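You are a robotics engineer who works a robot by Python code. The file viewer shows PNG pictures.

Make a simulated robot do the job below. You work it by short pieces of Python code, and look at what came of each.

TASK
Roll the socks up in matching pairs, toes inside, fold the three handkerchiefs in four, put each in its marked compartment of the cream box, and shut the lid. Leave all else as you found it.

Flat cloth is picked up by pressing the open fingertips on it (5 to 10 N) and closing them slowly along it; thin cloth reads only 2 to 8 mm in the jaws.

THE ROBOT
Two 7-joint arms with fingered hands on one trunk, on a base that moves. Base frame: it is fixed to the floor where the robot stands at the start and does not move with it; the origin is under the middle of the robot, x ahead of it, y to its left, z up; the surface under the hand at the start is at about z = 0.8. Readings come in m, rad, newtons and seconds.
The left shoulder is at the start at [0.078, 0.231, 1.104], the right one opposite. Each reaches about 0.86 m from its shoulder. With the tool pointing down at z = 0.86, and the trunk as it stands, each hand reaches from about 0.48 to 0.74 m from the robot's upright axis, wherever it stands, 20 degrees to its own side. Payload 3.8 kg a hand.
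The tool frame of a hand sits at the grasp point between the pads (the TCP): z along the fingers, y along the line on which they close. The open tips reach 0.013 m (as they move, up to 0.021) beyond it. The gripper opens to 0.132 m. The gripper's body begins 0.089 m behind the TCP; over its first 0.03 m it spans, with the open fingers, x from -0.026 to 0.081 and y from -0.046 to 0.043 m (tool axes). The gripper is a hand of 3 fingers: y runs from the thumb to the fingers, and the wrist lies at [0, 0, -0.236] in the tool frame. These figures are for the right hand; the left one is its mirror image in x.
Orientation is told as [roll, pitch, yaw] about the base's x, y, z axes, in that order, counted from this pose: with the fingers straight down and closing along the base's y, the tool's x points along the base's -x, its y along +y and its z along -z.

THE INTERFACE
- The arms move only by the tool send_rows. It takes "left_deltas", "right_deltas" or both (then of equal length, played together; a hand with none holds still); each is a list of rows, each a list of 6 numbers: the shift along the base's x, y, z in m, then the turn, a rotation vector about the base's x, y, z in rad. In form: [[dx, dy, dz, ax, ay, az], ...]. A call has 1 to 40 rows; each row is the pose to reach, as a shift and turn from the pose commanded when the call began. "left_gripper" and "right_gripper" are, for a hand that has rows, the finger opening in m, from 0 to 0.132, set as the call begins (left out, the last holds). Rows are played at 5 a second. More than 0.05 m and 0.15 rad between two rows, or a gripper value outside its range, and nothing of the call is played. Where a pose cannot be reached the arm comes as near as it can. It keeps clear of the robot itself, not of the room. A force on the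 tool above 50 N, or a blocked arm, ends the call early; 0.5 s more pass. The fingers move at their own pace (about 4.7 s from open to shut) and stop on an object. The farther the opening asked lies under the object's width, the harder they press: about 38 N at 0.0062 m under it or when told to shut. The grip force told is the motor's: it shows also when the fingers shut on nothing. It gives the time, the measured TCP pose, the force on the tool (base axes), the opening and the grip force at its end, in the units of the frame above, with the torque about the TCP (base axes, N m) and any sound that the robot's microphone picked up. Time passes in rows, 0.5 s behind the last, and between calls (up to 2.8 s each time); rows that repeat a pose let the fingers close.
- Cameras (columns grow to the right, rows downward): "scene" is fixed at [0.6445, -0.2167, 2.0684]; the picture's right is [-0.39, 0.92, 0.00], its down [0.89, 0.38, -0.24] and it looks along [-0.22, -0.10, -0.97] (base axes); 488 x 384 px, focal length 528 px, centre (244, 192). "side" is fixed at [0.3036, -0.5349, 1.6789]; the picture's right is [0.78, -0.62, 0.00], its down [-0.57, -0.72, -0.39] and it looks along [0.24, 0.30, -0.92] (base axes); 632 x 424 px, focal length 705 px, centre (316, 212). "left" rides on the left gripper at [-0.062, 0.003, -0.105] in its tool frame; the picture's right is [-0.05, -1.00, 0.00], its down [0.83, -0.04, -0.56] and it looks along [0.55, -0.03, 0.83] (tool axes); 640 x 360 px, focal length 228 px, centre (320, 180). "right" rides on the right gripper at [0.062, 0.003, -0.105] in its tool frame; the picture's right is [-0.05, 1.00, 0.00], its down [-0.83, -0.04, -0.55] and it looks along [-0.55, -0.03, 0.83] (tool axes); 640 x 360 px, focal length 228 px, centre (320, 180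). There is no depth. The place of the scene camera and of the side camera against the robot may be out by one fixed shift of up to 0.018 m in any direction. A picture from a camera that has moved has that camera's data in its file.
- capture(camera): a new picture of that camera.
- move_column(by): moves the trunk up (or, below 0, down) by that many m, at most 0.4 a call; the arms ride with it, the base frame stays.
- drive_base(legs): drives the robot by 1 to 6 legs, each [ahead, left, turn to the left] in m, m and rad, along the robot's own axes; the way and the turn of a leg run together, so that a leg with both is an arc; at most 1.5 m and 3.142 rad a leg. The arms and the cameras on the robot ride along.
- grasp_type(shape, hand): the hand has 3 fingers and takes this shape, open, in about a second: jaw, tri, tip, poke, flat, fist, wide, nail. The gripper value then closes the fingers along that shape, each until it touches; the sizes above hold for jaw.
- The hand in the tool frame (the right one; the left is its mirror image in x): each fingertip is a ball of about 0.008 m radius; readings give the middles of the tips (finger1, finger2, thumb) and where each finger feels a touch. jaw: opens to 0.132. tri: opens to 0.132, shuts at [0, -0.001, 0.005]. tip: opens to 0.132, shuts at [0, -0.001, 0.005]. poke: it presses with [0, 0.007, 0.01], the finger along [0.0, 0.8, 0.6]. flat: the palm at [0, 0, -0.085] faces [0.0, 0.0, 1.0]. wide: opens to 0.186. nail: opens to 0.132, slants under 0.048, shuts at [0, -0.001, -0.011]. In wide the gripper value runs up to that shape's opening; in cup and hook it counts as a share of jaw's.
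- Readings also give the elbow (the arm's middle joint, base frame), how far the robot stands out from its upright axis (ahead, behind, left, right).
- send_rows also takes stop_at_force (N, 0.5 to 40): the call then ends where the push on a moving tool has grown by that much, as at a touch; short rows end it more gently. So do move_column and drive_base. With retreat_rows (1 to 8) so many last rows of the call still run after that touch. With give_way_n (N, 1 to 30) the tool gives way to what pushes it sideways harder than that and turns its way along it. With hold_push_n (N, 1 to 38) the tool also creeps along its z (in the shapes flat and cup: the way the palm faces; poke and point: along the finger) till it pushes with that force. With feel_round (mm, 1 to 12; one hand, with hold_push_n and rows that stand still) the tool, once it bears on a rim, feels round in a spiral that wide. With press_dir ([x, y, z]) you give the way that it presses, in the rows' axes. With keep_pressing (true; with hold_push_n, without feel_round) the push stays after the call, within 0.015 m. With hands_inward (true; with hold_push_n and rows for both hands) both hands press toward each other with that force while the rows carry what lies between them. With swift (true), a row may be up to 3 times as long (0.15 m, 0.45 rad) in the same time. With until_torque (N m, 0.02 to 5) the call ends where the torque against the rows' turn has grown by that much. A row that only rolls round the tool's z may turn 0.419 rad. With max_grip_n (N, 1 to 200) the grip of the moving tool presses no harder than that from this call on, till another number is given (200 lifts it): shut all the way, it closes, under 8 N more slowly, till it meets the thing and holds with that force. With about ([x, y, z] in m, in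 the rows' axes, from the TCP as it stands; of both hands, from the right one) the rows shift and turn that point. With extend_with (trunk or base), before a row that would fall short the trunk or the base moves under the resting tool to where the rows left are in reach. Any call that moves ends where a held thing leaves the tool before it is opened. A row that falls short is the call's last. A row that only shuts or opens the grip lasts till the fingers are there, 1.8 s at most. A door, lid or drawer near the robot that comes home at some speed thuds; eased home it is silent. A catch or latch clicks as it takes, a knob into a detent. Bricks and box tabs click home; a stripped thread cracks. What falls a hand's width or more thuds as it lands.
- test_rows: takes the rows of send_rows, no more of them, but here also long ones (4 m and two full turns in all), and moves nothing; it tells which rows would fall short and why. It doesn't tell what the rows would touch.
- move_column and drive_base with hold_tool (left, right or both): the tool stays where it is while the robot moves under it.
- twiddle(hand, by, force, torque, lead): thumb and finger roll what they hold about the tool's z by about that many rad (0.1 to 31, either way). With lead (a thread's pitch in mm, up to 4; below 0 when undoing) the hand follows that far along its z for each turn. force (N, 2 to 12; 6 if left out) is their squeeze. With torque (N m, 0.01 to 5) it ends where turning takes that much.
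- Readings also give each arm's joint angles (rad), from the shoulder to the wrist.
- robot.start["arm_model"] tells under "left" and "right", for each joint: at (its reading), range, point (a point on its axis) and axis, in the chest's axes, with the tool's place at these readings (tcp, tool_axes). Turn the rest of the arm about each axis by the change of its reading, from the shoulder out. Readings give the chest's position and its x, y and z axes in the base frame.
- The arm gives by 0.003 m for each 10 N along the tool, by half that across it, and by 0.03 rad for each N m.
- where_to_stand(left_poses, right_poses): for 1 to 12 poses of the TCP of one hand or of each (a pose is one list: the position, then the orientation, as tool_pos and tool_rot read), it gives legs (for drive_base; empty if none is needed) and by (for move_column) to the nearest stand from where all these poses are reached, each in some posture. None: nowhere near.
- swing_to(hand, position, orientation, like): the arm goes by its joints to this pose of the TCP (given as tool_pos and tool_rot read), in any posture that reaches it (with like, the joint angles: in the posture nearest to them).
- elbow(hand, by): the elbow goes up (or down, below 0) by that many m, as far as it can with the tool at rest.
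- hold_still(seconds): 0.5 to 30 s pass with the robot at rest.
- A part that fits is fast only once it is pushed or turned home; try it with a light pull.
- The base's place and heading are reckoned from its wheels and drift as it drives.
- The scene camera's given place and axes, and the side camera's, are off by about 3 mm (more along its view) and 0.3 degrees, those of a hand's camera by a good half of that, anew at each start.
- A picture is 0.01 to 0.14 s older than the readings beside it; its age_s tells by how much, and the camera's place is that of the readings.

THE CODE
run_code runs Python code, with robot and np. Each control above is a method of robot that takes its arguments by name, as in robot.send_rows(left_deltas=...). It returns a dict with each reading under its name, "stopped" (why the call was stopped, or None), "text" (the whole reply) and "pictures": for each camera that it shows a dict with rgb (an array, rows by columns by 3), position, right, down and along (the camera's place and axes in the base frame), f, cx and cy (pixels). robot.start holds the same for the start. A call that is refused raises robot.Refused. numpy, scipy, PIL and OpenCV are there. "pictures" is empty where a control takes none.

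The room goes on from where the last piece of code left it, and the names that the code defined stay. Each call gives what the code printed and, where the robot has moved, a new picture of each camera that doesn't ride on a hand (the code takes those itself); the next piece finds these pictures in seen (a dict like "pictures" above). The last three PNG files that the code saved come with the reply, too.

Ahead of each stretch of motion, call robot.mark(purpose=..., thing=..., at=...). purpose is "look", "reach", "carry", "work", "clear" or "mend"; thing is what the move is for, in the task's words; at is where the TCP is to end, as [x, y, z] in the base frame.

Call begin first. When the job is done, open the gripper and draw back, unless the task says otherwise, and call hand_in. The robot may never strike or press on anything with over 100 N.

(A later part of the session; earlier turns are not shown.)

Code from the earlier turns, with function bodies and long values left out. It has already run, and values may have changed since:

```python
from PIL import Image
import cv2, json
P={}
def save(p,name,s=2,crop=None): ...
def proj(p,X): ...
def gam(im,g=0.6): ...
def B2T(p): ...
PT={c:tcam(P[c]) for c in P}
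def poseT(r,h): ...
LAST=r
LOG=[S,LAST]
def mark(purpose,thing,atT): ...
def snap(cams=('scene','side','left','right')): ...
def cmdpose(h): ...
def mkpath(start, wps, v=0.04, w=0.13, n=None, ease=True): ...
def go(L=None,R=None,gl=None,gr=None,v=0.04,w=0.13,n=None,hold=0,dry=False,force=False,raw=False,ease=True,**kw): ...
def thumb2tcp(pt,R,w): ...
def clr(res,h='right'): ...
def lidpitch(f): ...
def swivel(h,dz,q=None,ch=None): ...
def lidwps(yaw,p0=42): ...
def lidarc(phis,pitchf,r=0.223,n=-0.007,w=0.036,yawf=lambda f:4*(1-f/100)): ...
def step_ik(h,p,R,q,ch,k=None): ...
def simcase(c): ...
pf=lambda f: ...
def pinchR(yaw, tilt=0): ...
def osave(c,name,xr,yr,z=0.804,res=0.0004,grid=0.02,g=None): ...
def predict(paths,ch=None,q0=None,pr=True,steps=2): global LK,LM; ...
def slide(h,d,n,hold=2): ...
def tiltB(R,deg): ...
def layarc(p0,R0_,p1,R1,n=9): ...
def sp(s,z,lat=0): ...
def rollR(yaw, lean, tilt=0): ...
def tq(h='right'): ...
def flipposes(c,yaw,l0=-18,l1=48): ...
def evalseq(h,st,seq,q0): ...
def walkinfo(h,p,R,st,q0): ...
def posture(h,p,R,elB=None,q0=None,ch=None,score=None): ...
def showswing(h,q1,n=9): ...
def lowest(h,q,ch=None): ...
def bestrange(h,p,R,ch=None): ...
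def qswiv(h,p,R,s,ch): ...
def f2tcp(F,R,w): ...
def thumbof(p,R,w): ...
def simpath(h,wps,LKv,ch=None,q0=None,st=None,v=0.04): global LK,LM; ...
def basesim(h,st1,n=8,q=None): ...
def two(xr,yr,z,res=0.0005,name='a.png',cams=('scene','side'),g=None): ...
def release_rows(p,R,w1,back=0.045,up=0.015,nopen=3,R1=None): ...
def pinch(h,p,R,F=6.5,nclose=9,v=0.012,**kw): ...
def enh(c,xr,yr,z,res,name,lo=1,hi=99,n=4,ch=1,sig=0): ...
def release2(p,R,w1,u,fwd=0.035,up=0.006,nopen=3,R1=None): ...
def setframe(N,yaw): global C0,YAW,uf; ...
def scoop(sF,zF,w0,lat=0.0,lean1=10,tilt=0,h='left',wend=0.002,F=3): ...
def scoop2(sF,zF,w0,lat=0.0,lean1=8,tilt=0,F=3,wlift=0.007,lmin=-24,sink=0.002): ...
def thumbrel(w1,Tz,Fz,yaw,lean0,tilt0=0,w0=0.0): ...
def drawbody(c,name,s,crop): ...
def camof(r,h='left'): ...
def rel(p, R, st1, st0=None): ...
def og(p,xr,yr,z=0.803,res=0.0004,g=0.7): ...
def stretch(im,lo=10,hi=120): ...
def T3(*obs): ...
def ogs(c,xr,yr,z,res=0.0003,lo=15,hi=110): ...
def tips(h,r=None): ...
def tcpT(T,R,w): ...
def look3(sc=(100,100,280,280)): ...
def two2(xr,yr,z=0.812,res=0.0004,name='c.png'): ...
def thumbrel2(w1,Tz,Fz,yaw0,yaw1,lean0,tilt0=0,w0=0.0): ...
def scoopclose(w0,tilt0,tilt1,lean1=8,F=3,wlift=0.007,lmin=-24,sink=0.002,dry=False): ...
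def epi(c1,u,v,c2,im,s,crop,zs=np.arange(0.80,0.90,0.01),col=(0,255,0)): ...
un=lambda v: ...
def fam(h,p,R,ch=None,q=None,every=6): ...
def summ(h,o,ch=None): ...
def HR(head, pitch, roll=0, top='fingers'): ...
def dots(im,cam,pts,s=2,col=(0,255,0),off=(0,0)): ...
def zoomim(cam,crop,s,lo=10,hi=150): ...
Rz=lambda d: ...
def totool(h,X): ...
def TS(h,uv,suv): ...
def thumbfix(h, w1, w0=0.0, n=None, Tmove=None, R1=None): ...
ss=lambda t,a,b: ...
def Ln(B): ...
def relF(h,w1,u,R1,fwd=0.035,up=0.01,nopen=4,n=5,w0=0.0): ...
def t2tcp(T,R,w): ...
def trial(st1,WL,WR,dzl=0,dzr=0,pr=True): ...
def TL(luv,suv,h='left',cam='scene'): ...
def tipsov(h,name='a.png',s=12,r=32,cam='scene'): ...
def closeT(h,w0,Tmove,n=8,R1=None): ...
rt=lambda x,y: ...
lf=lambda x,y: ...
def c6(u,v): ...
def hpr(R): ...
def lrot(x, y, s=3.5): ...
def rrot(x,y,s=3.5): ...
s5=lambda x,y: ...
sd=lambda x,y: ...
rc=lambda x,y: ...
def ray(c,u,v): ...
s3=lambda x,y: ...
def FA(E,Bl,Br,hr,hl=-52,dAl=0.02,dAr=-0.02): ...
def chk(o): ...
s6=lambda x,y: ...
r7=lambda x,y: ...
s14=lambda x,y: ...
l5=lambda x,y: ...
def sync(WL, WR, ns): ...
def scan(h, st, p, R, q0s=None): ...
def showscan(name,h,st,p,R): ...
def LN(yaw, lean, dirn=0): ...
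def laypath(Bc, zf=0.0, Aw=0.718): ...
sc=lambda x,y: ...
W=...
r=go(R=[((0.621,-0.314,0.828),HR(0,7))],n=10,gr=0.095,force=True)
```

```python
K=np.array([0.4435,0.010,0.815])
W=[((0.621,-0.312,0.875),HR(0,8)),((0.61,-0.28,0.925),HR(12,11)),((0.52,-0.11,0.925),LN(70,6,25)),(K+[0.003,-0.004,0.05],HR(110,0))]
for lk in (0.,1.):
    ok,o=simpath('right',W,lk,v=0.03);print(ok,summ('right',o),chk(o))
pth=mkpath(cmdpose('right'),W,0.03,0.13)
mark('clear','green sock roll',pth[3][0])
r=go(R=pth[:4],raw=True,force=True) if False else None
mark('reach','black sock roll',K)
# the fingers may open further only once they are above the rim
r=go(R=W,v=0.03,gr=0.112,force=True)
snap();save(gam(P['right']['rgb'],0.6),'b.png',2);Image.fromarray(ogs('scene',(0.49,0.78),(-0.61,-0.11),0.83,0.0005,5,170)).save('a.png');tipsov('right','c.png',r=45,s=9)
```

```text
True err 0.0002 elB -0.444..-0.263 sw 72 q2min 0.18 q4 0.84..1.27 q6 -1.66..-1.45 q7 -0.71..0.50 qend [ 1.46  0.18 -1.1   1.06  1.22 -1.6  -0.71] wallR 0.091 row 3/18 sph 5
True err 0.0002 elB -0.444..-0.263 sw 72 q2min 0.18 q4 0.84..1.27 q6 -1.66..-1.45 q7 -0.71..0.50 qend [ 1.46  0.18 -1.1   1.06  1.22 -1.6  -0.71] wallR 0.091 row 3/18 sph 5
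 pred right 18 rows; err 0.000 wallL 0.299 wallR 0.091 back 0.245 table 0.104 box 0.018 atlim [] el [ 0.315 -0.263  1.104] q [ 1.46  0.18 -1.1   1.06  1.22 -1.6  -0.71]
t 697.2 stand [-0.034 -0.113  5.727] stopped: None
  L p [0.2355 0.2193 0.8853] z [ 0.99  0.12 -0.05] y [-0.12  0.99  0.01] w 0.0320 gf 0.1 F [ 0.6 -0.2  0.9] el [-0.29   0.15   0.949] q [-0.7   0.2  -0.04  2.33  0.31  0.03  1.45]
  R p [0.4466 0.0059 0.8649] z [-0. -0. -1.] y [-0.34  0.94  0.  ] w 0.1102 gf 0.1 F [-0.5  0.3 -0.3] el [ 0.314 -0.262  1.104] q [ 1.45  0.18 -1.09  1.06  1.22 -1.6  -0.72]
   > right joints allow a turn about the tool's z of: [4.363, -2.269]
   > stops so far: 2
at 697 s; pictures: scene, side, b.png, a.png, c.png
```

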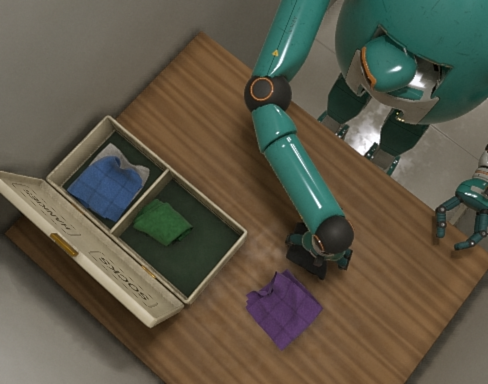

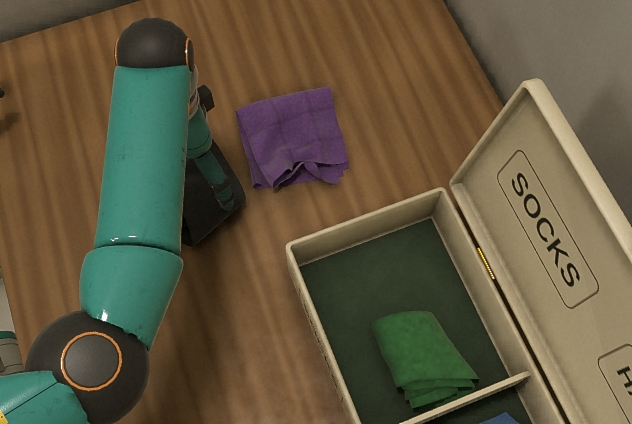

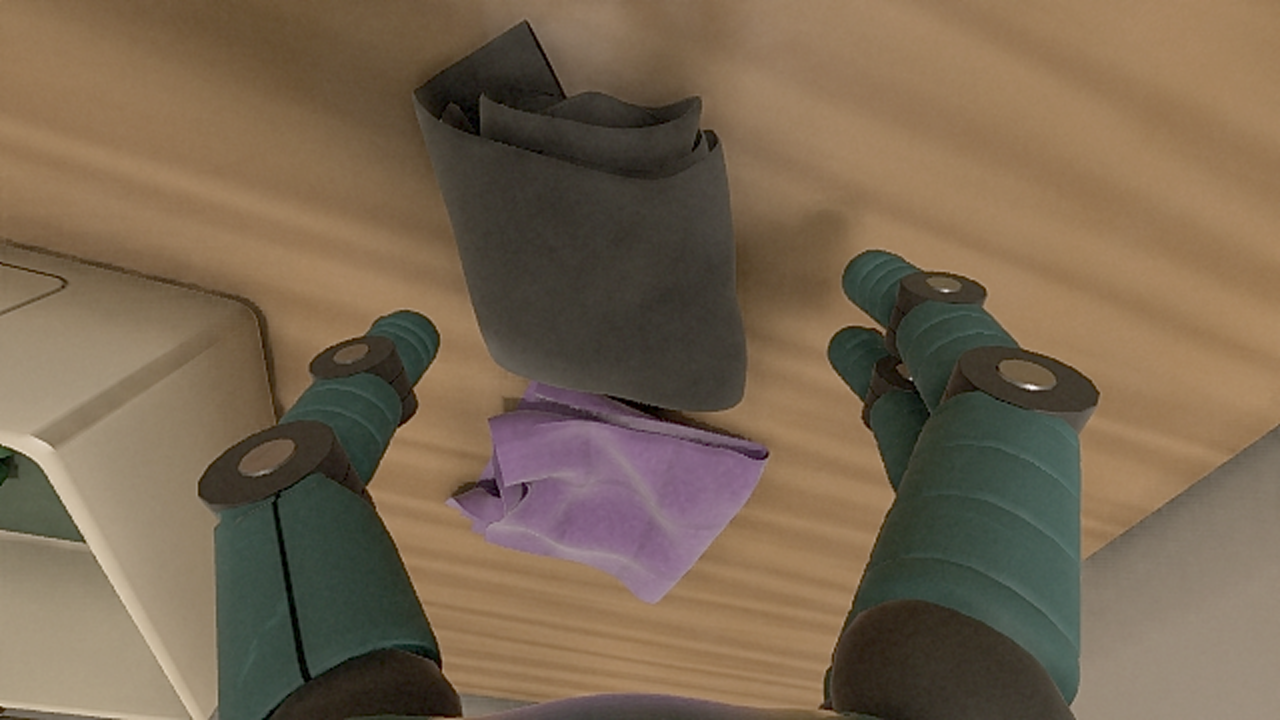

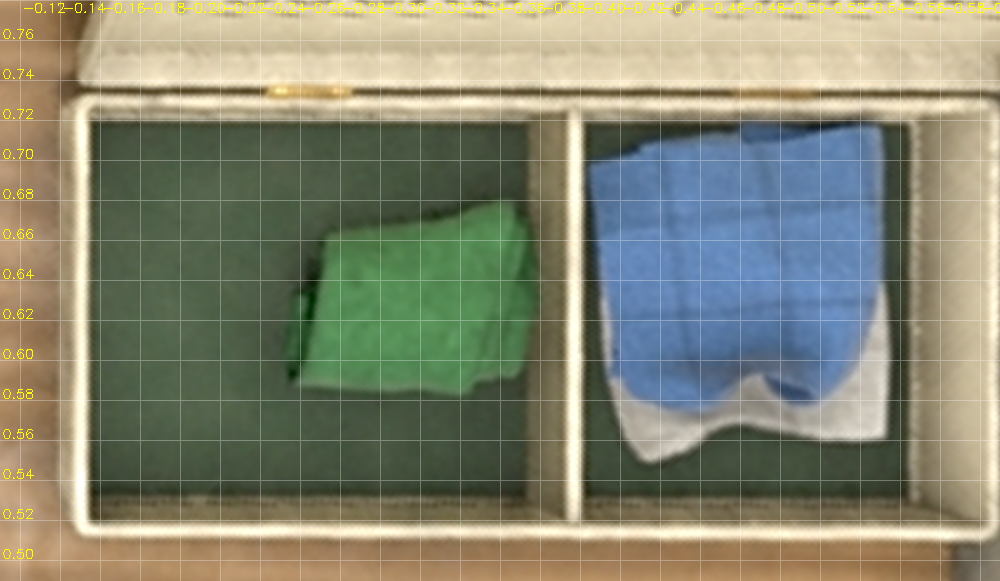

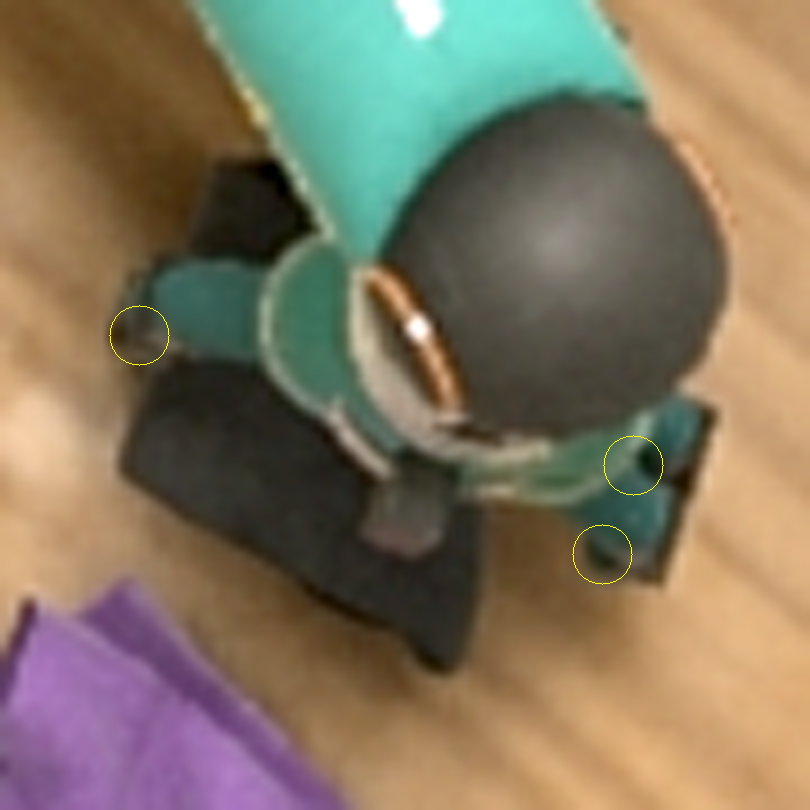

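```python
import inspect
snap(['scene','side','right','left'])
save(P['scene'],'a.png',2)
save(P['side'],'b.png',2)
save(P['right'],'c.png',2)
```

```text
at 697 s; pictures: a.png, b.png, c.png
```

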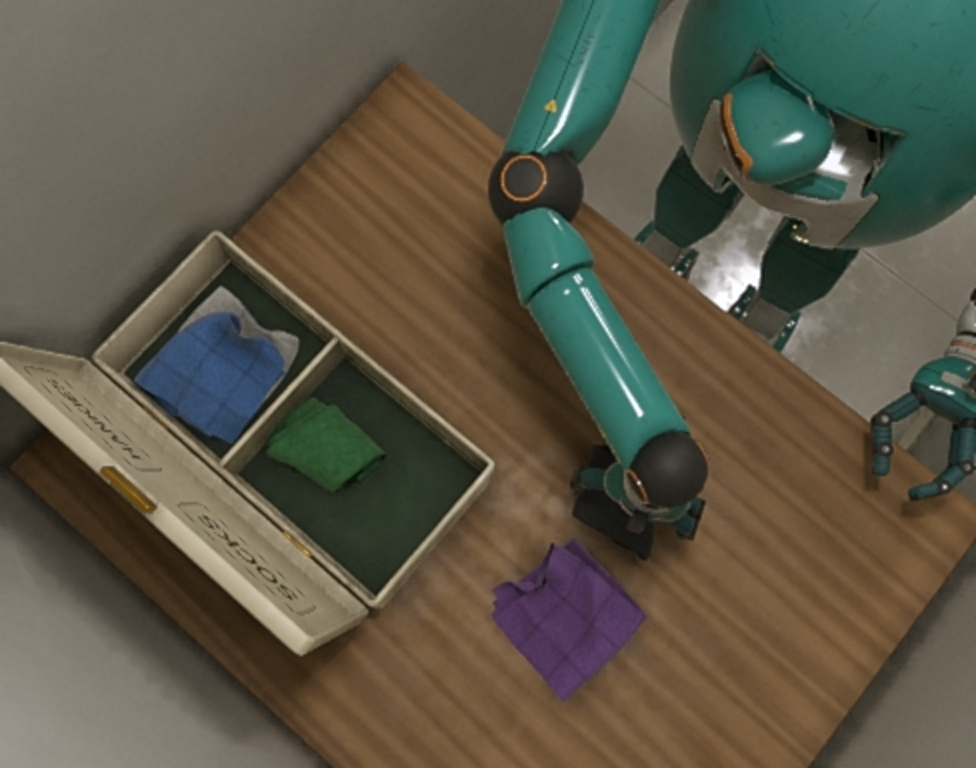

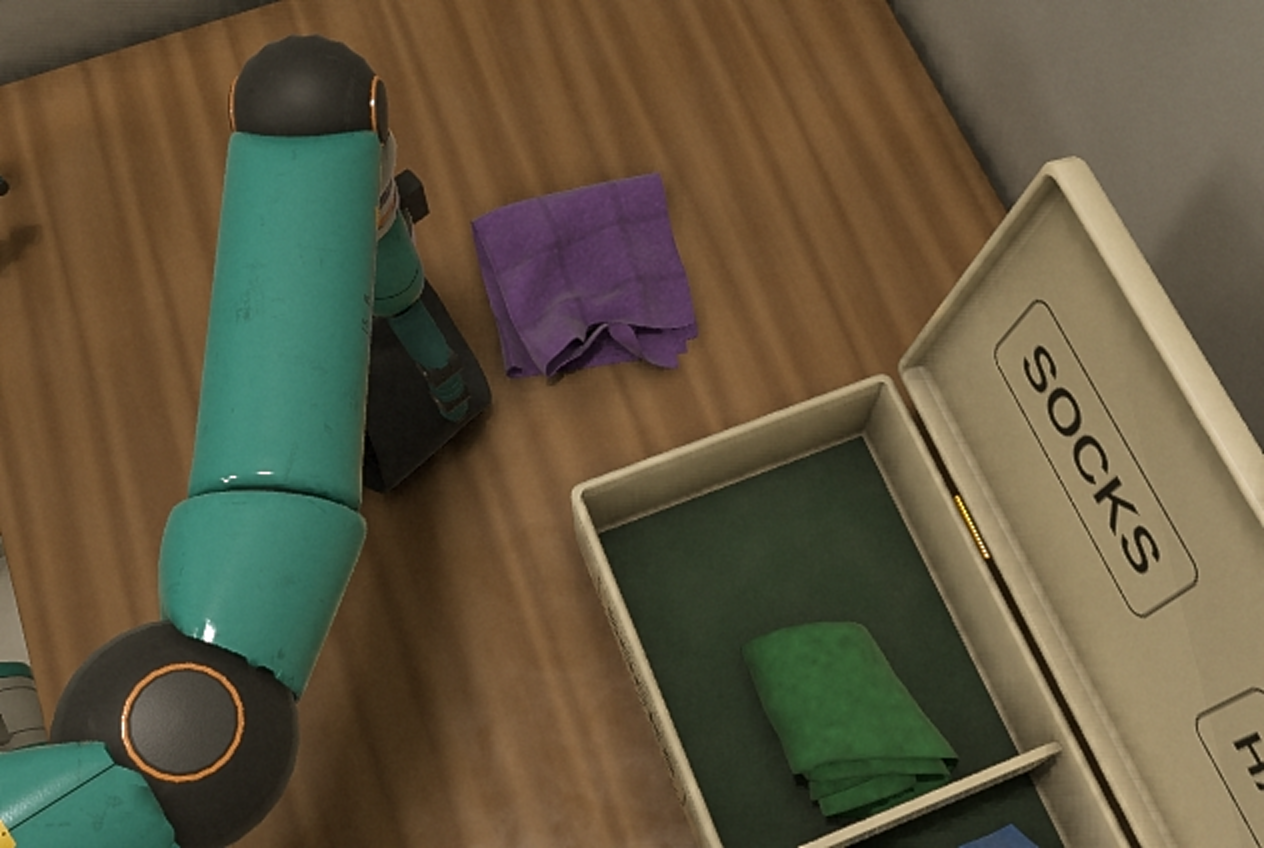

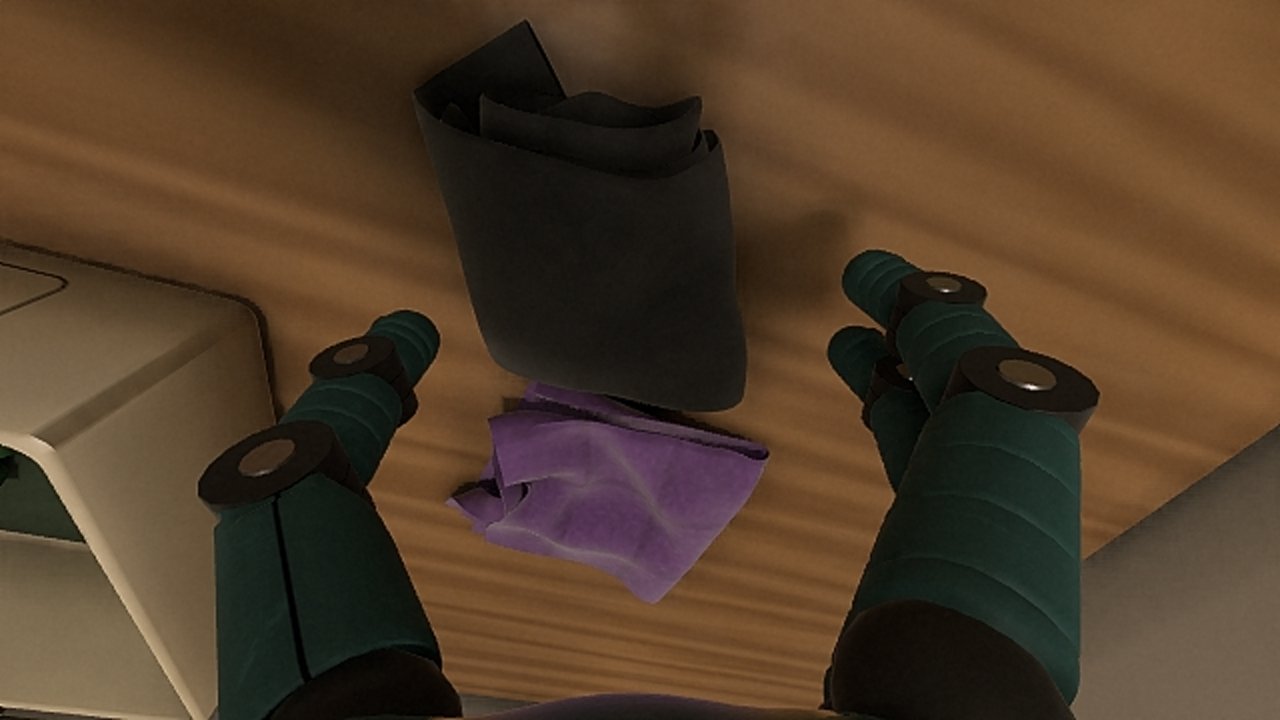

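```python
im=stretch(P['right']['rgb'],5,90)
p,R=poseT(LAST,'right')
K=np.array([0.4445,0.006,0.815])
s=3;crop=(150,0,470,240)
im2=cv2.resize(im[crop[1]:crop[3],crop[0]:crop[2]],None,fx=s,fy=s,interpolation=cv2.INTER_CUBIC)
for K_,col in ((K,(255,255,0)),(K+np.array([0.0017,-0.0047,0]),(0,255,255))):
  for t in LAST['right_fingertips']:
    q=proj(PT['right'],K_+R@np.array(t));d=np.linalg.norm(K_+R@np.array(t)-PT['right']['position'])
    cv2.circle(im2,(int((q[0]-crop[0]+0.5)*s),int((q[1]-crop[1]+0.5)*s)),int(0.008*228/d*s),col,1)
Image.fromarray(im2).save('a.png')
save(stretch(P['left']['rgb'],5,110),'b.png',2)
print(LAST['right_fingertips'],LAST['right_width'])
for l in LOG[-12:]:
    print(l['t'],B2T(l['right_tool_pos']).round(4),hpr(poseT(l,'right')[1]),l['right_width'],l['right_finger_force'],B2T(l['right_wrist_force']).round(1))
```

```text
[[0.012, 0.0641, 0.0057], [-0.0122, 0.0635, 0.0065], [0.0002, -0.065, 0.0039]] 0.1102
662.3 [ 0.5912 -0.4836  0.844 ] (-1, 15, -1) 0.0 15.1 [-0.9  0.2  0. ]
663.2 [ 0.5877 -0.4837  0.8337] (1, 12, 1) 0.0 15.1 [-0.7  0.3  0.2]
666.1 [ 0.5987 -0.4547  0.934 ] (-1, 16, 0) 0.0275 0.0 [-0.9  0.3 -0.2]
670.7 [0.2821 0.071  0.8599] (63, 0, -34) 0.118 0.1 [-0.5  0.4  0. ]
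672.1 [0.2834 0.0701 0.8151] (97, 0, 0) 0.118 0.0 [-0.4  0.4 -0.2]
672.9 [0.2837 0.0705 0.8129] (97, 0, 0) 0.118 0.1 [-0.3  0.3  0.5]
677.4 [0.2834 0.0705 0.8153] (-105, 0, 158) 0.0313 0.5 [-0.3  0.6 -0.5]
679.0 [0.2886 0.0667 0.8604] (-117, 0, 146) 0.0313 0.9 [-0.4  0.1 -0.5]
684.3 [ 0.6223 -0.2979  0.8511] (-3, 9, -2) 0.0309 0.8 [-0.7  0.4 -0.7]
689.8 [ 0.6222 -0.314   0.8241] (2, 7, 2) 0.0309 0.8 [-0.4  0.4 -0.5]
693.2 [ 0.622  -0.3138  0.8286] (1, 7, 1) 0.0928 0.0 [-0.7  0.3 -0.4]
697.2 [0.4466 0.0059 0.8649] (-160, 0, 90) 0.1102 0.1 [-0.5  0.3 -0.3]
at 697 s; pictures: a.png, b.png
```

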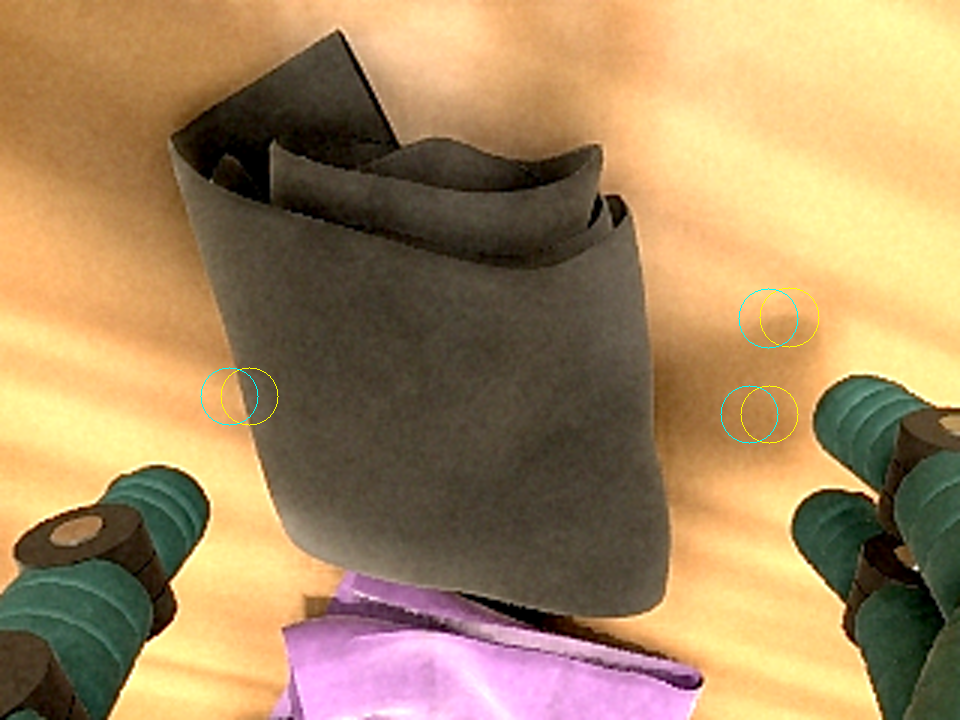

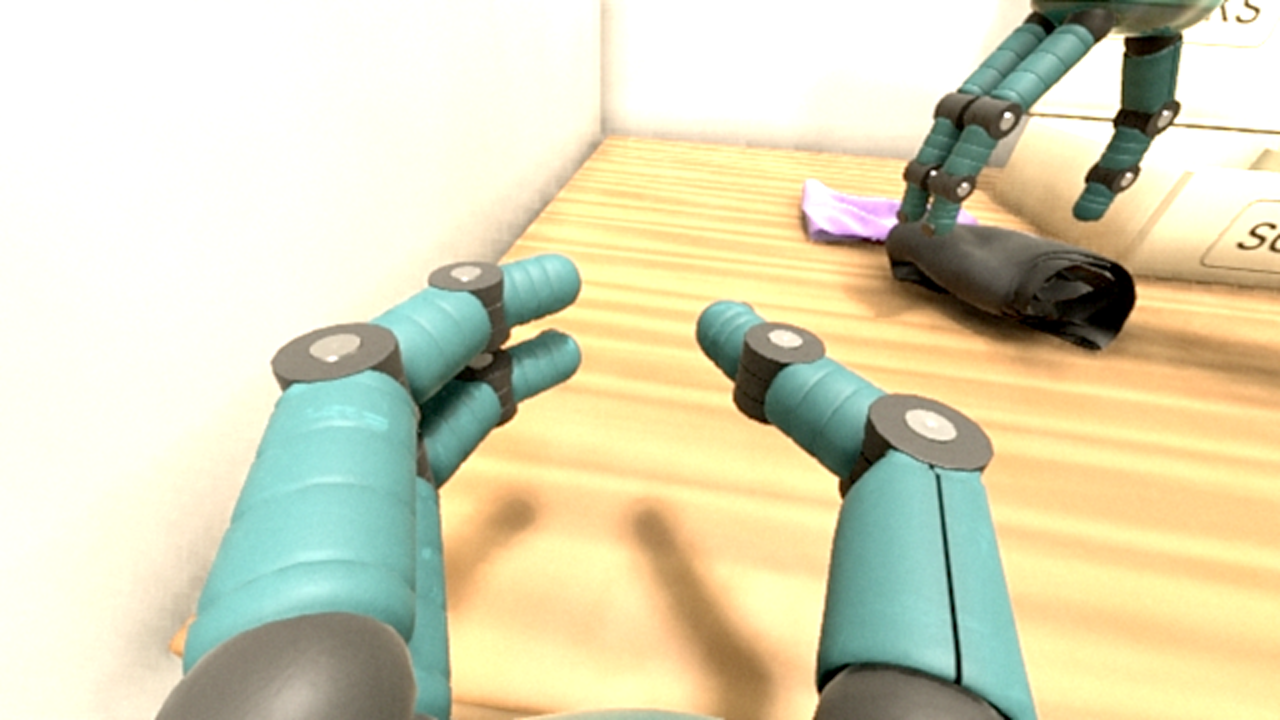

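```python
K=np.array([0.4455,-0.001,0.8145])
mark('reach','black pair of socks',K)
r=go(R=[(np.array([0.4458,0.000,0.848]),HR(110,0)),(K,HR(110,0))],v=0.012,stop_at_force=5)
snap(['right','left'])
save(stretch(P['right']['rgb'],5,110),'a.png',2)
save(stretch(P['left']['rgb'],5,110),'b.png',4,(380,20,640,220))
print(tips('right'))
```

```text
pred right 6 rows; err 0.000 wallL 0.301 wallR 0.238 back 0.398 table 0.076 box 0.118 atlim [] el [ 0.306 -0.264  1.079] q [ 1.38  0.16 -1.14  1.02  1.17 -1.52 -0.74]
t 699.9 stand [-0.034 -0.113  5.727] stopped: None
  L p [0.2355 0.2193 0.8852] z [ 0.99  0.12 -0.05] y [-0.12  0.99  0.01] w 0.0320 gf 0.0 F [ 0.5 -0.3  0.7] el [-0.29   0.15   0.949] q [-0.7   0.2  -0.04  2.33  0.31  0.03  1.45]
  R p [ 0.4454 -0.0009  0.8139] z [-0. -0. -1.] y [-0.34  0.94  0.  ] w 0.1102 gf 0.1 F [-0.7  0.4 -0.3] el [ 0.306 -0.263  1.077] q [ 1.38  0.16 -1.13  1.01  1.17 -1.52 -0.75]
   > right joints allow a turn about the tool's z of: [4.189, -2.269]
   > stops so far: 2
['right_fingertips: [[0.012, 0.0641, 0.0057], [-0.0122, 0.0635, 0.0065], [0.0002, -0.065, 0.0039]]']
at 700 s; pictures: scene, side, a.png, b.png
```

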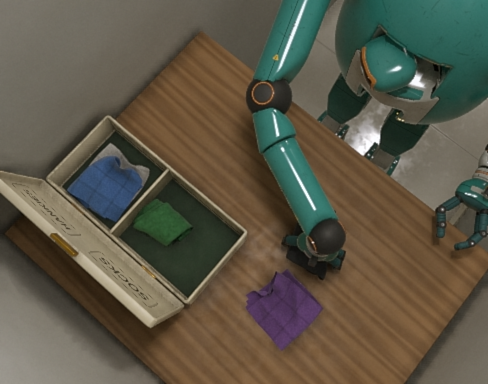

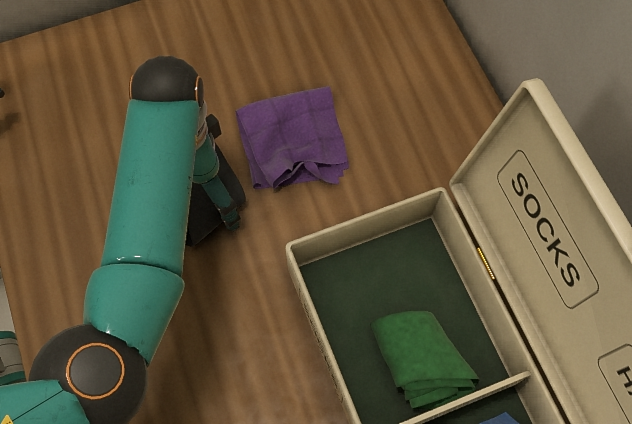

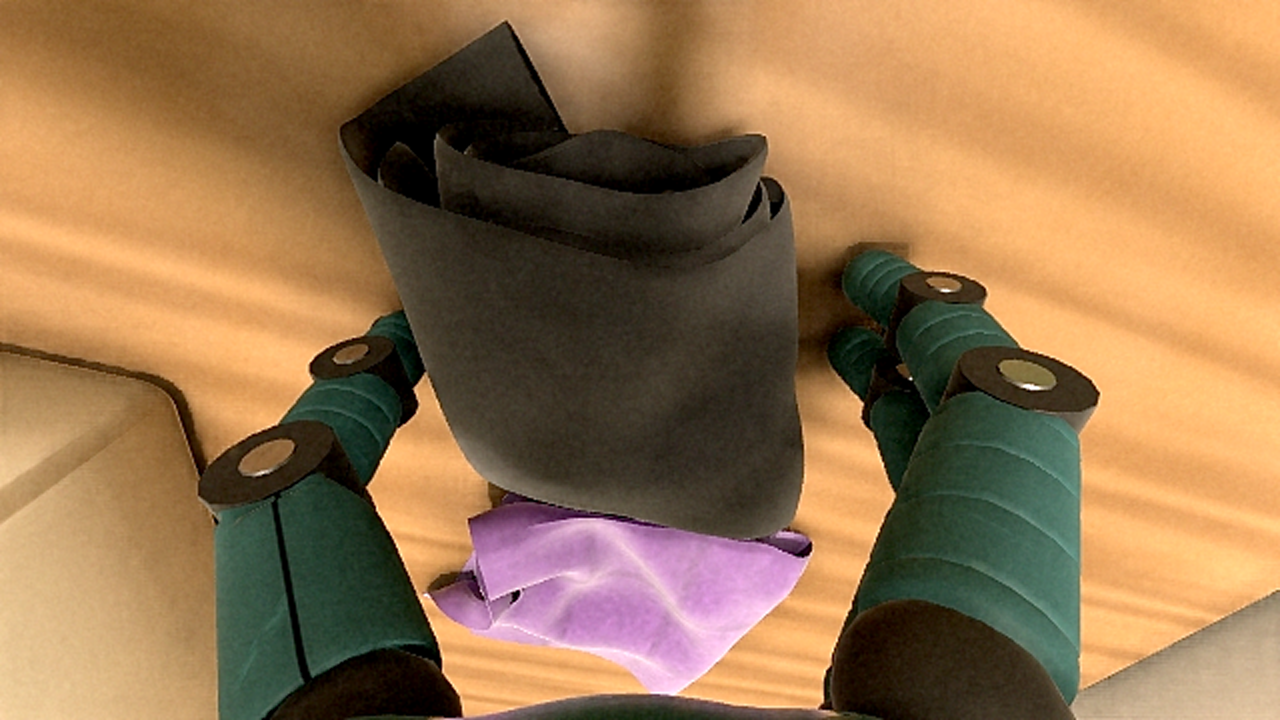

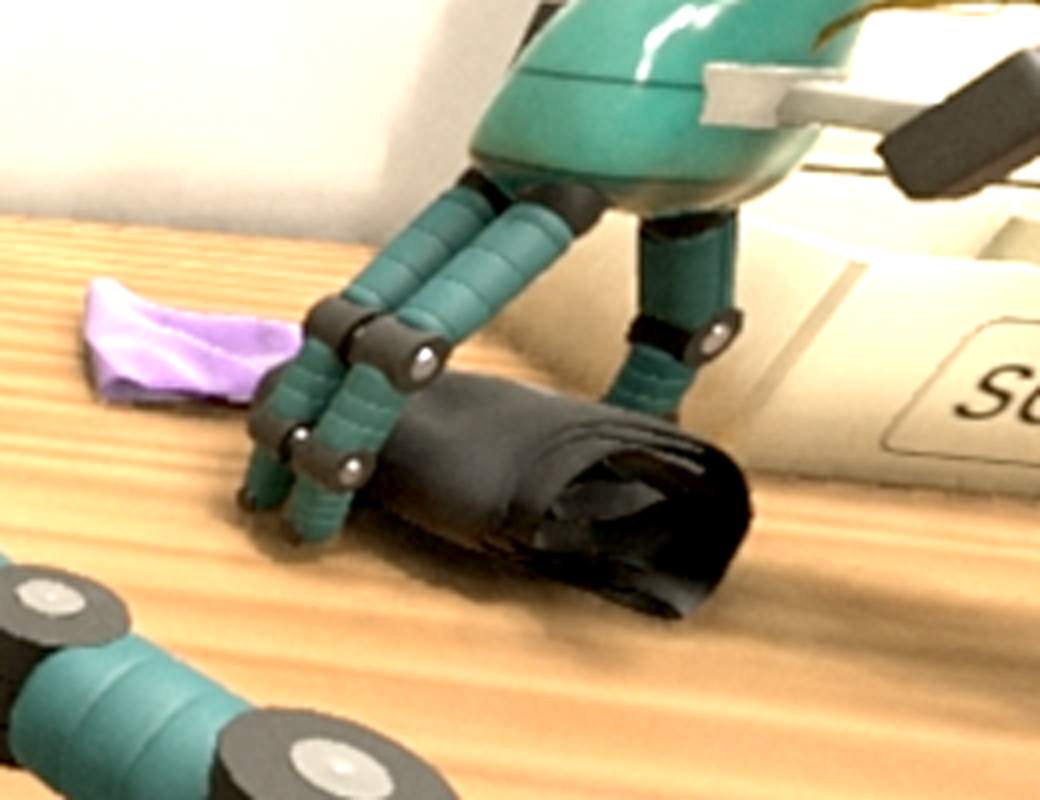

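```python
mark('reach','black pair of socks',[0.4454,-0.001,0.815])
r=go(R=[(np.array([0.4454,-0.001,0.8152]),HR(110,0))],gr=0.045,n=13,max_grip_n=10)
print(tips('right'))
snap(['right','left'])
save(stretch(P['right']['rgb'],5,110),'a.png',2)
save(stretch(P['left']['rgb'],5,110),'b.png',4,(380,20,640,220))
```

```text
pred right 13 rows; err 0.000 wallL 0.306 wallR 0.239 back 0.399 table 0.075 box 0.118 atlim [] el [ 0.306 -0.264  1.078] q [ 1.38  0.16 -1.13  1.02  1.17 -1.52 -0.74]
t 703.9 stand [-0.034 -0.113  5.727] stopped: None
  L p [0.2355 0.2193 0.8852] z [ 0.99  0.12 -0.05] y [-0.12  0.99  0.01] w 0.0320 gf 0.0 F [ 0.7 -0.4  0.8] el [-0.29   0.15   0.949] q [-0.7   0.2  -0.04  2.33  0.31  0.03  1.45]
  R p [ 0.4455 -0.0009  0.815 ] z [-0. -0. -1.] y [-0.34  0.94  0.  ] w 0.0347 gf 1.3 F [-0.6  0.5 -0.1] el [ 0.306 -0.264  1.078] q [ 1.38  0.16 -1.13  1.02  1.17 -1.52 -0.74]
   > right joints allow a turn about the tool's z of: [4.189, -2.269]
   > stops so far: 2
['right_fingertips: [[0.0118, 0.0199, 0.0049], [-0.0119, 0.019, 0.0035], [-0.0003, -0.0307, 0.0037]]']
at 704 s; pictures: scene, side, a.png, b.png
```

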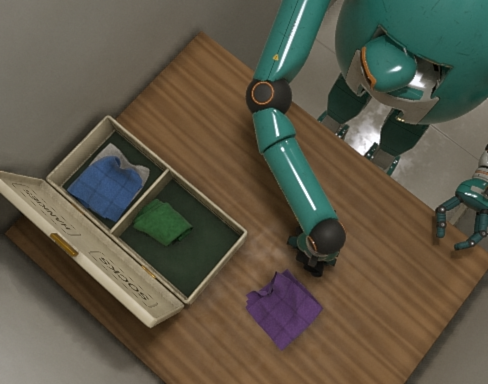

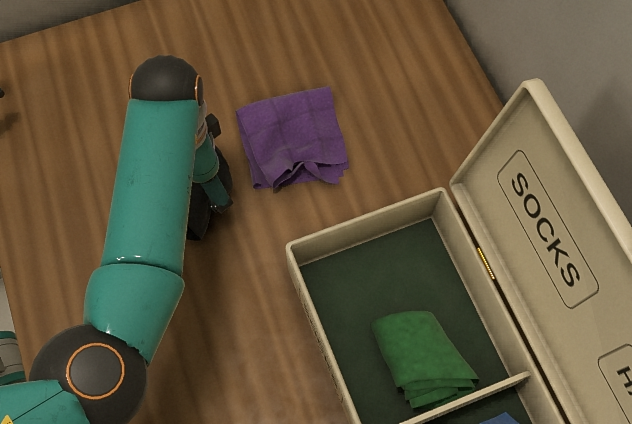

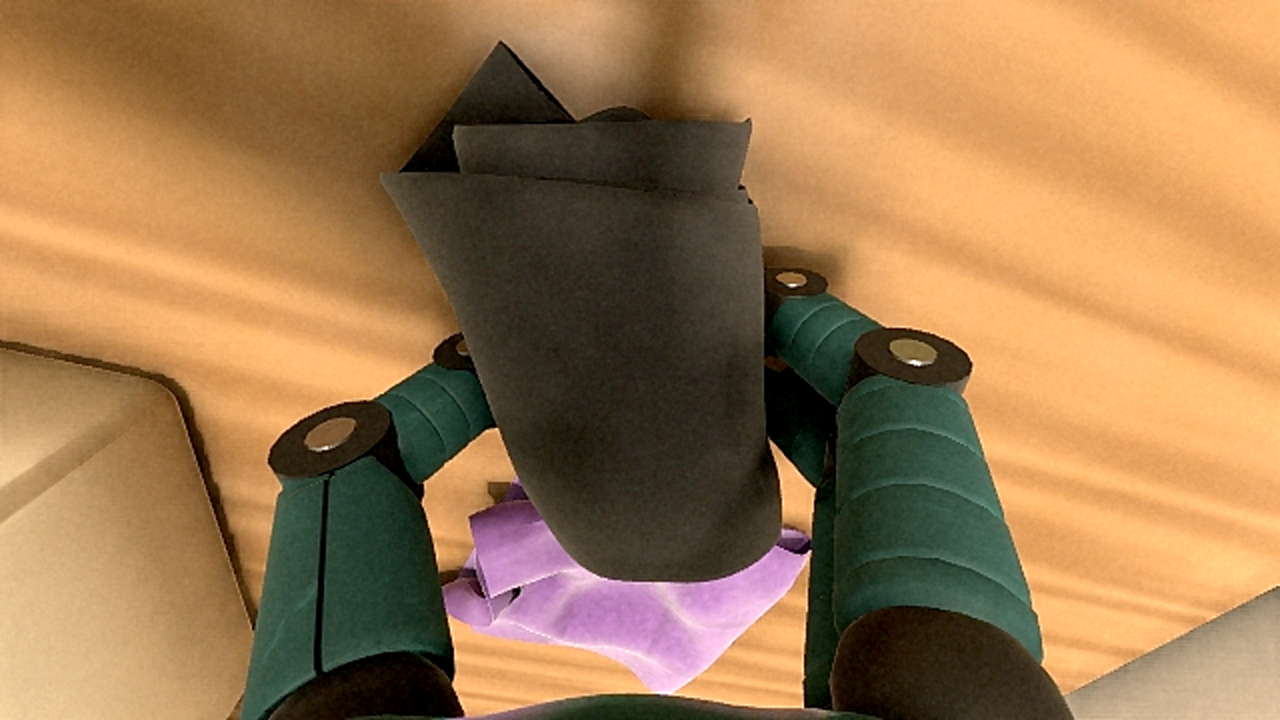

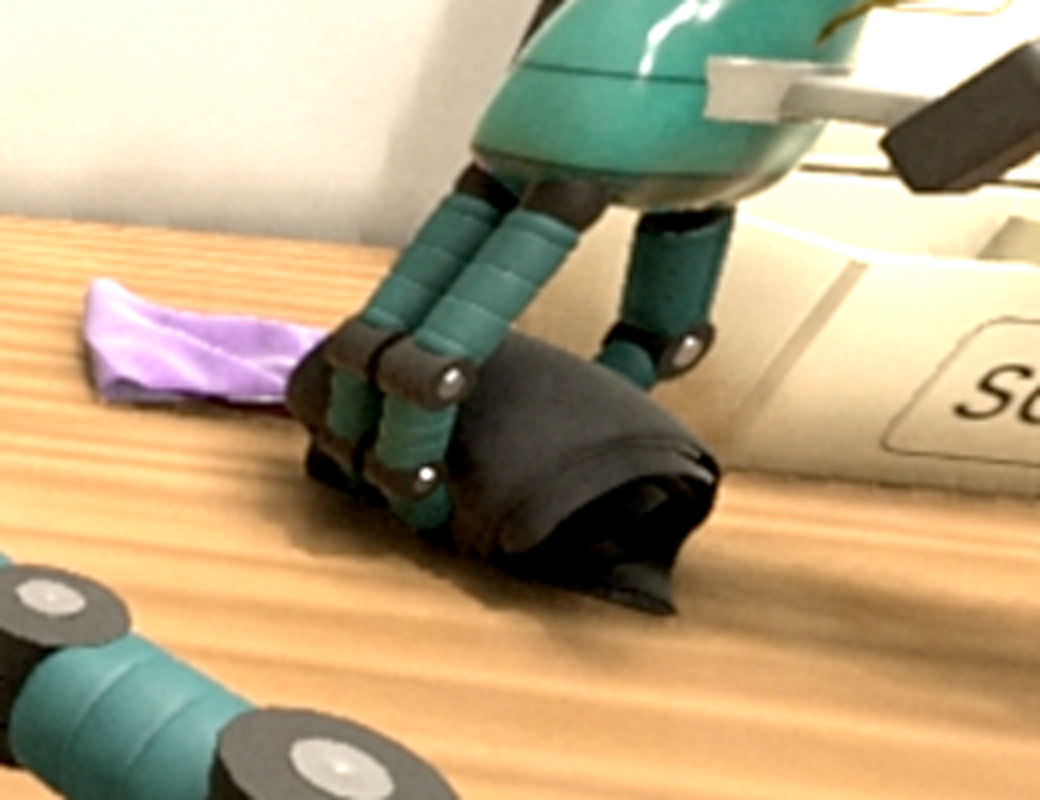

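```python
W=[(np.array([0.450,-0.004,0.86]),HR(104,0)),(np.array([0.49,-0.06,0.925]),LN(78,4,20)),(np.array([0.57,-0.16,0.945]),LN(35,11,15)),(np.array([0.618,-0.202,0.915]),LN(12,12,12)),(np.array([0.623,-0.206,0.855]),LN(10,11,10))]
ok,o=simpath('right',W,0.0);print(ok,summ('right',o),chk(o),len(o))
ok,o=simpath('right',W,1.0);print(ok,summ('right',o),chk(o),len(o))
mark('carry','black pair of socks',[0.622,-0.206,0.825])
r=go(R=W[:1],v=0.016)
print(tips('right'))
snap(['right','left'])
save(stretch(P['right']['rgb'],5,110),'a.png',2)
save(stretch(P['left']['rgb'],5,110),'b.png',4,(380,0,640,200))
```

```text
True err 0.0002 elB -0.389..-0.267 sw 64 q2min 0.18 q4 0.85..1.27 q6 -1.69..-1.43 q7 -0.70..0.48 qend [ 1.31  0.47 -0.84  0.85  1.01 -1.43  0.46] wallR 0.146 row 11/17 sph 5 17
True err 0.0002 elB -0.389..-0.267 sw 64 q2min 0.18 q4 0.85..1.27 q6 -1.69..-1.43 q7 -0.70..0.48 qend [ 1.31  0.47 -0.84  0.85  1.01 -1.43  0.46] wallR 0.146 row 11/17 sph 5 17
 pred right 4 rows; err 0.000 wallL 0.306 wallR 0.236 back 0.395 table 0.083 box 0.119 atlim [] el [ 0.315 -0.271  1.098] q [ 1.43  0.2  -1.08  1.08  1.2  -1.6  -0.62]
t 705.1 stand [-0.034 -0.113  5.727] stopped: None
  L p [0.2355 0.2193 0.8852] z [ 0.99  0.12 -0.05] y [-0.12  0.99  0.01] w 0.0320 gf 0.1 F [ 0.4 -0.4  0.9] el [-0.29   0.15   0.949] q [-0.7   0.2  -0.04  2.33  0.31  0.03  1.45]
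  R p [ 0.4497 -0.0045  0.8606] z [ 0.01  0.   -1.  ] y [-0.25  0.97 -0.  ] w 0.0347 gf 0.6 F [-0.7  0.3 -0.2] el [ 0.316 -0.274  1.101] q [ 1.44  0.22 -1.11  1.1   1.21 -1.59 -0.61]
   > right joints allow a turn about the tool's z of: [4.189, -2.443]
   > stops so far: 2
['right_fingertips: [[0.0118, 0.0199, 0.0049], [-0.0119, 0.019, 0.0035], [-0.0003, -0.0307, 0.0037]]']
at 706 s; pictures: scene, side, a.png, b.png
```

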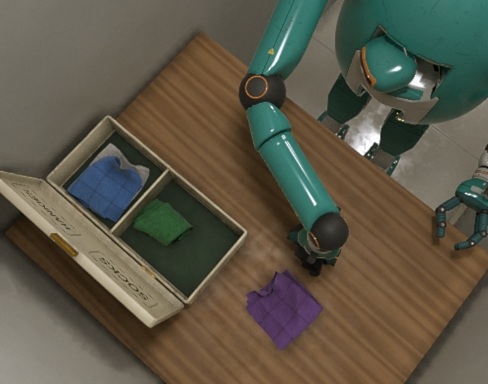

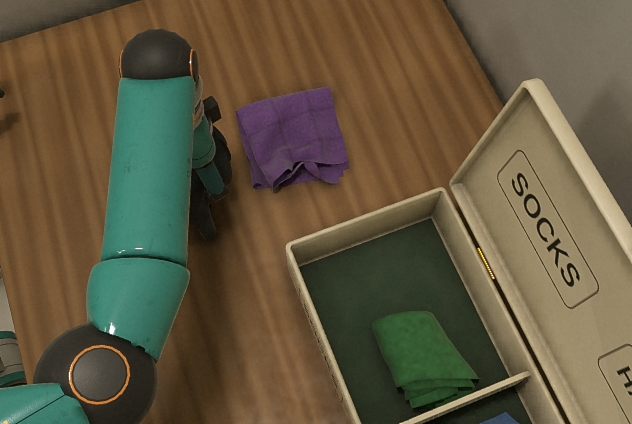

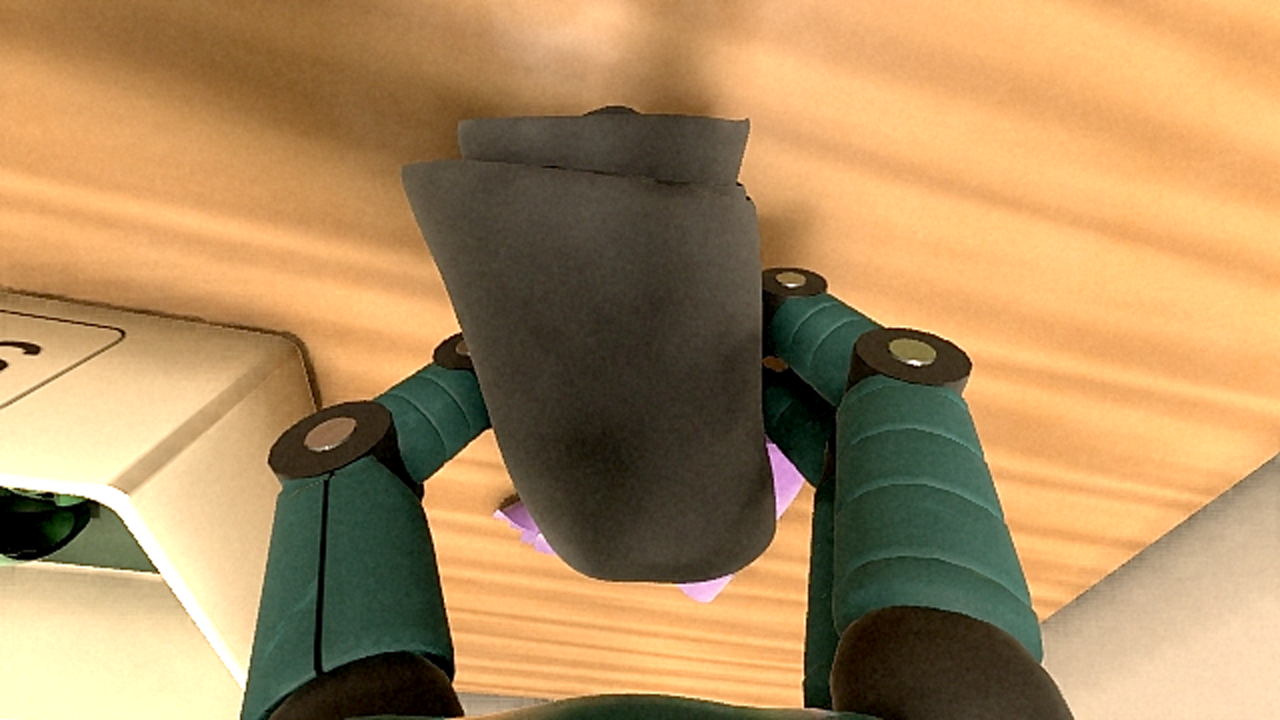

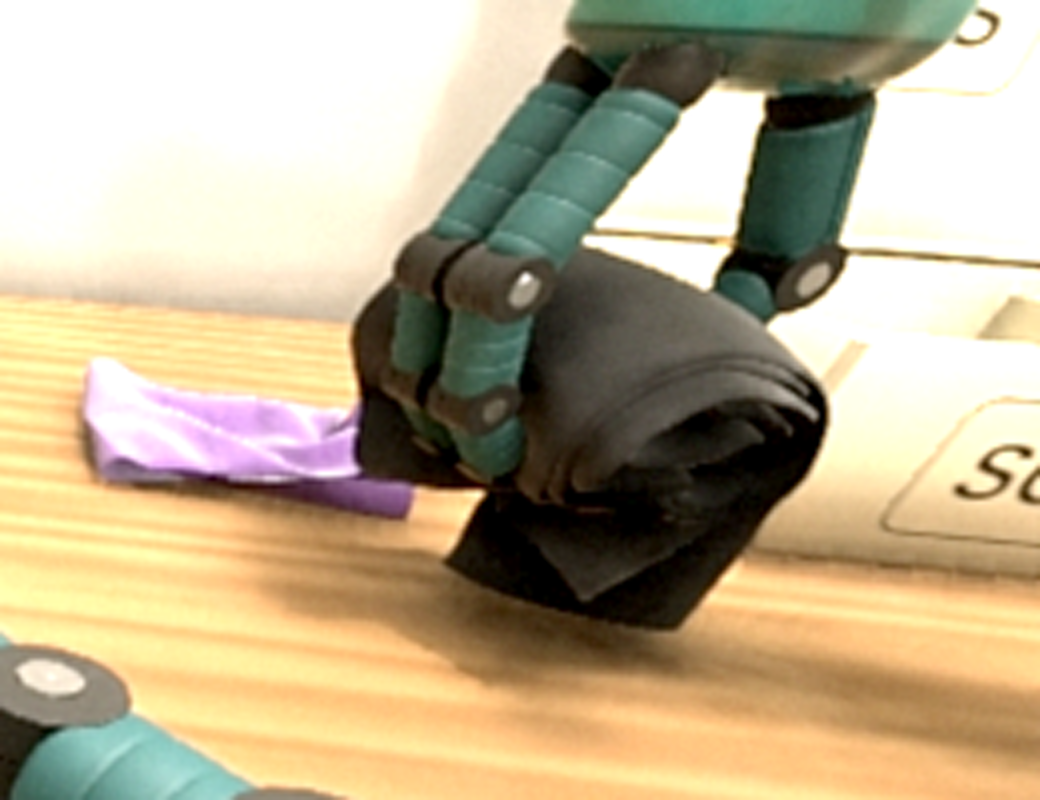

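```python
W=[(np.array([0.485,-0.05,0.925]),LN(80,4,20)),(np.array([0.57,-0.155,0.948]),LN(36,11,15)),(np.array([0.622,-0.208,0.925]),LN(9,12,9)),(np.array([0.628,-0.211,0.885]),LN(5,12,5))]
r=go(R=W,v=0.03,force=True,stop_at_force=None) if False else go(R=W,v=0.03,dry=True)
```

```text
pred right 16 rows; err 0.000 wallL 0.317 wallR 0.145 back 0.248 table 0.134 box 0.058 atlim [] el [ 0.326 -0.375  1.108] q [ 1.35  0.51 -0.86  0.89  1.03 -1.46  0.57]
at 707 s; pictures: scene, side
```

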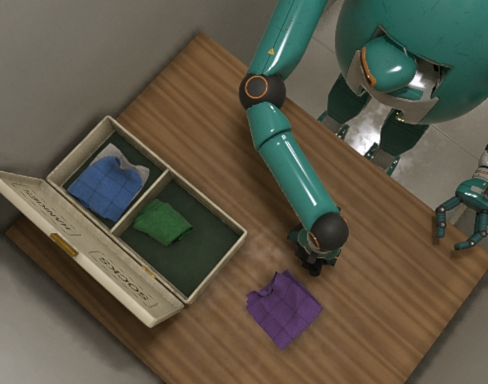

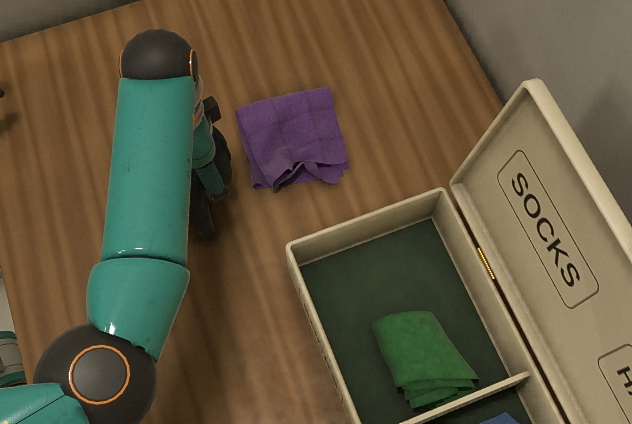

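```python
r=go(R=W,v=0.03)
print(tips('right'))
snap(['right','side','scene'])
save(stretch(P['right']['rgb'],5,130),'a.png',2)
save(gam(P['side']['rgb'],0.7),'b.png',3,(260,130,580,424))
save(gam(P['scene']['rgb'],0.7),'c.png',5,(90,150,270,320))
```

```text
pred right 16 rows; err 0.000 wallL 0.317 wallR 0.145 back 0.248 table 0.134 box 0.058 atlim [] el [ 0.326 -0.375  1.108] q [ 1.35  0.51 -0.86  0.89  1.03 -1.46  0.57]
t 710.4 stand [-0.034 -0.113  5.727] stopped: None
  L p [0.2356 0.2194 0.8853] z [ 0.99  0.12 -0.05] y [-0.12  0.99  0.01] w 0.0320 gf 0.0 F [ 0.5 -0.4  1.1] el [-0.29   0.15   0.949] q [-0.7   0.2  -0.04  2.33  0.31  0.03  1.45]
  R p [ 0.6284 -0.2104  0.885 ] z [ 0.21  0.02 -0.98] y [0.97 0.08 0.21] w 0.0347 gf 0.7 F [-1.   0.2 -0.9] el [ 0.326 -0.374  1.107] q [ 1.35  0.51 -0.84  0.89  1.02 -1.46  0.56]
   > right joints allow a turn about the tool's z of: [2.618, -3.491]
   > stops so far: 2
['right_fingertips: [[0.0118, 0.0199, 0.0049], [-0.0119, 0.019, 0.0035], [-0.0003, -0.0307, 0.0037]]']
at 711 s; pictures: scene, side, a.png, b.png, c.png
```

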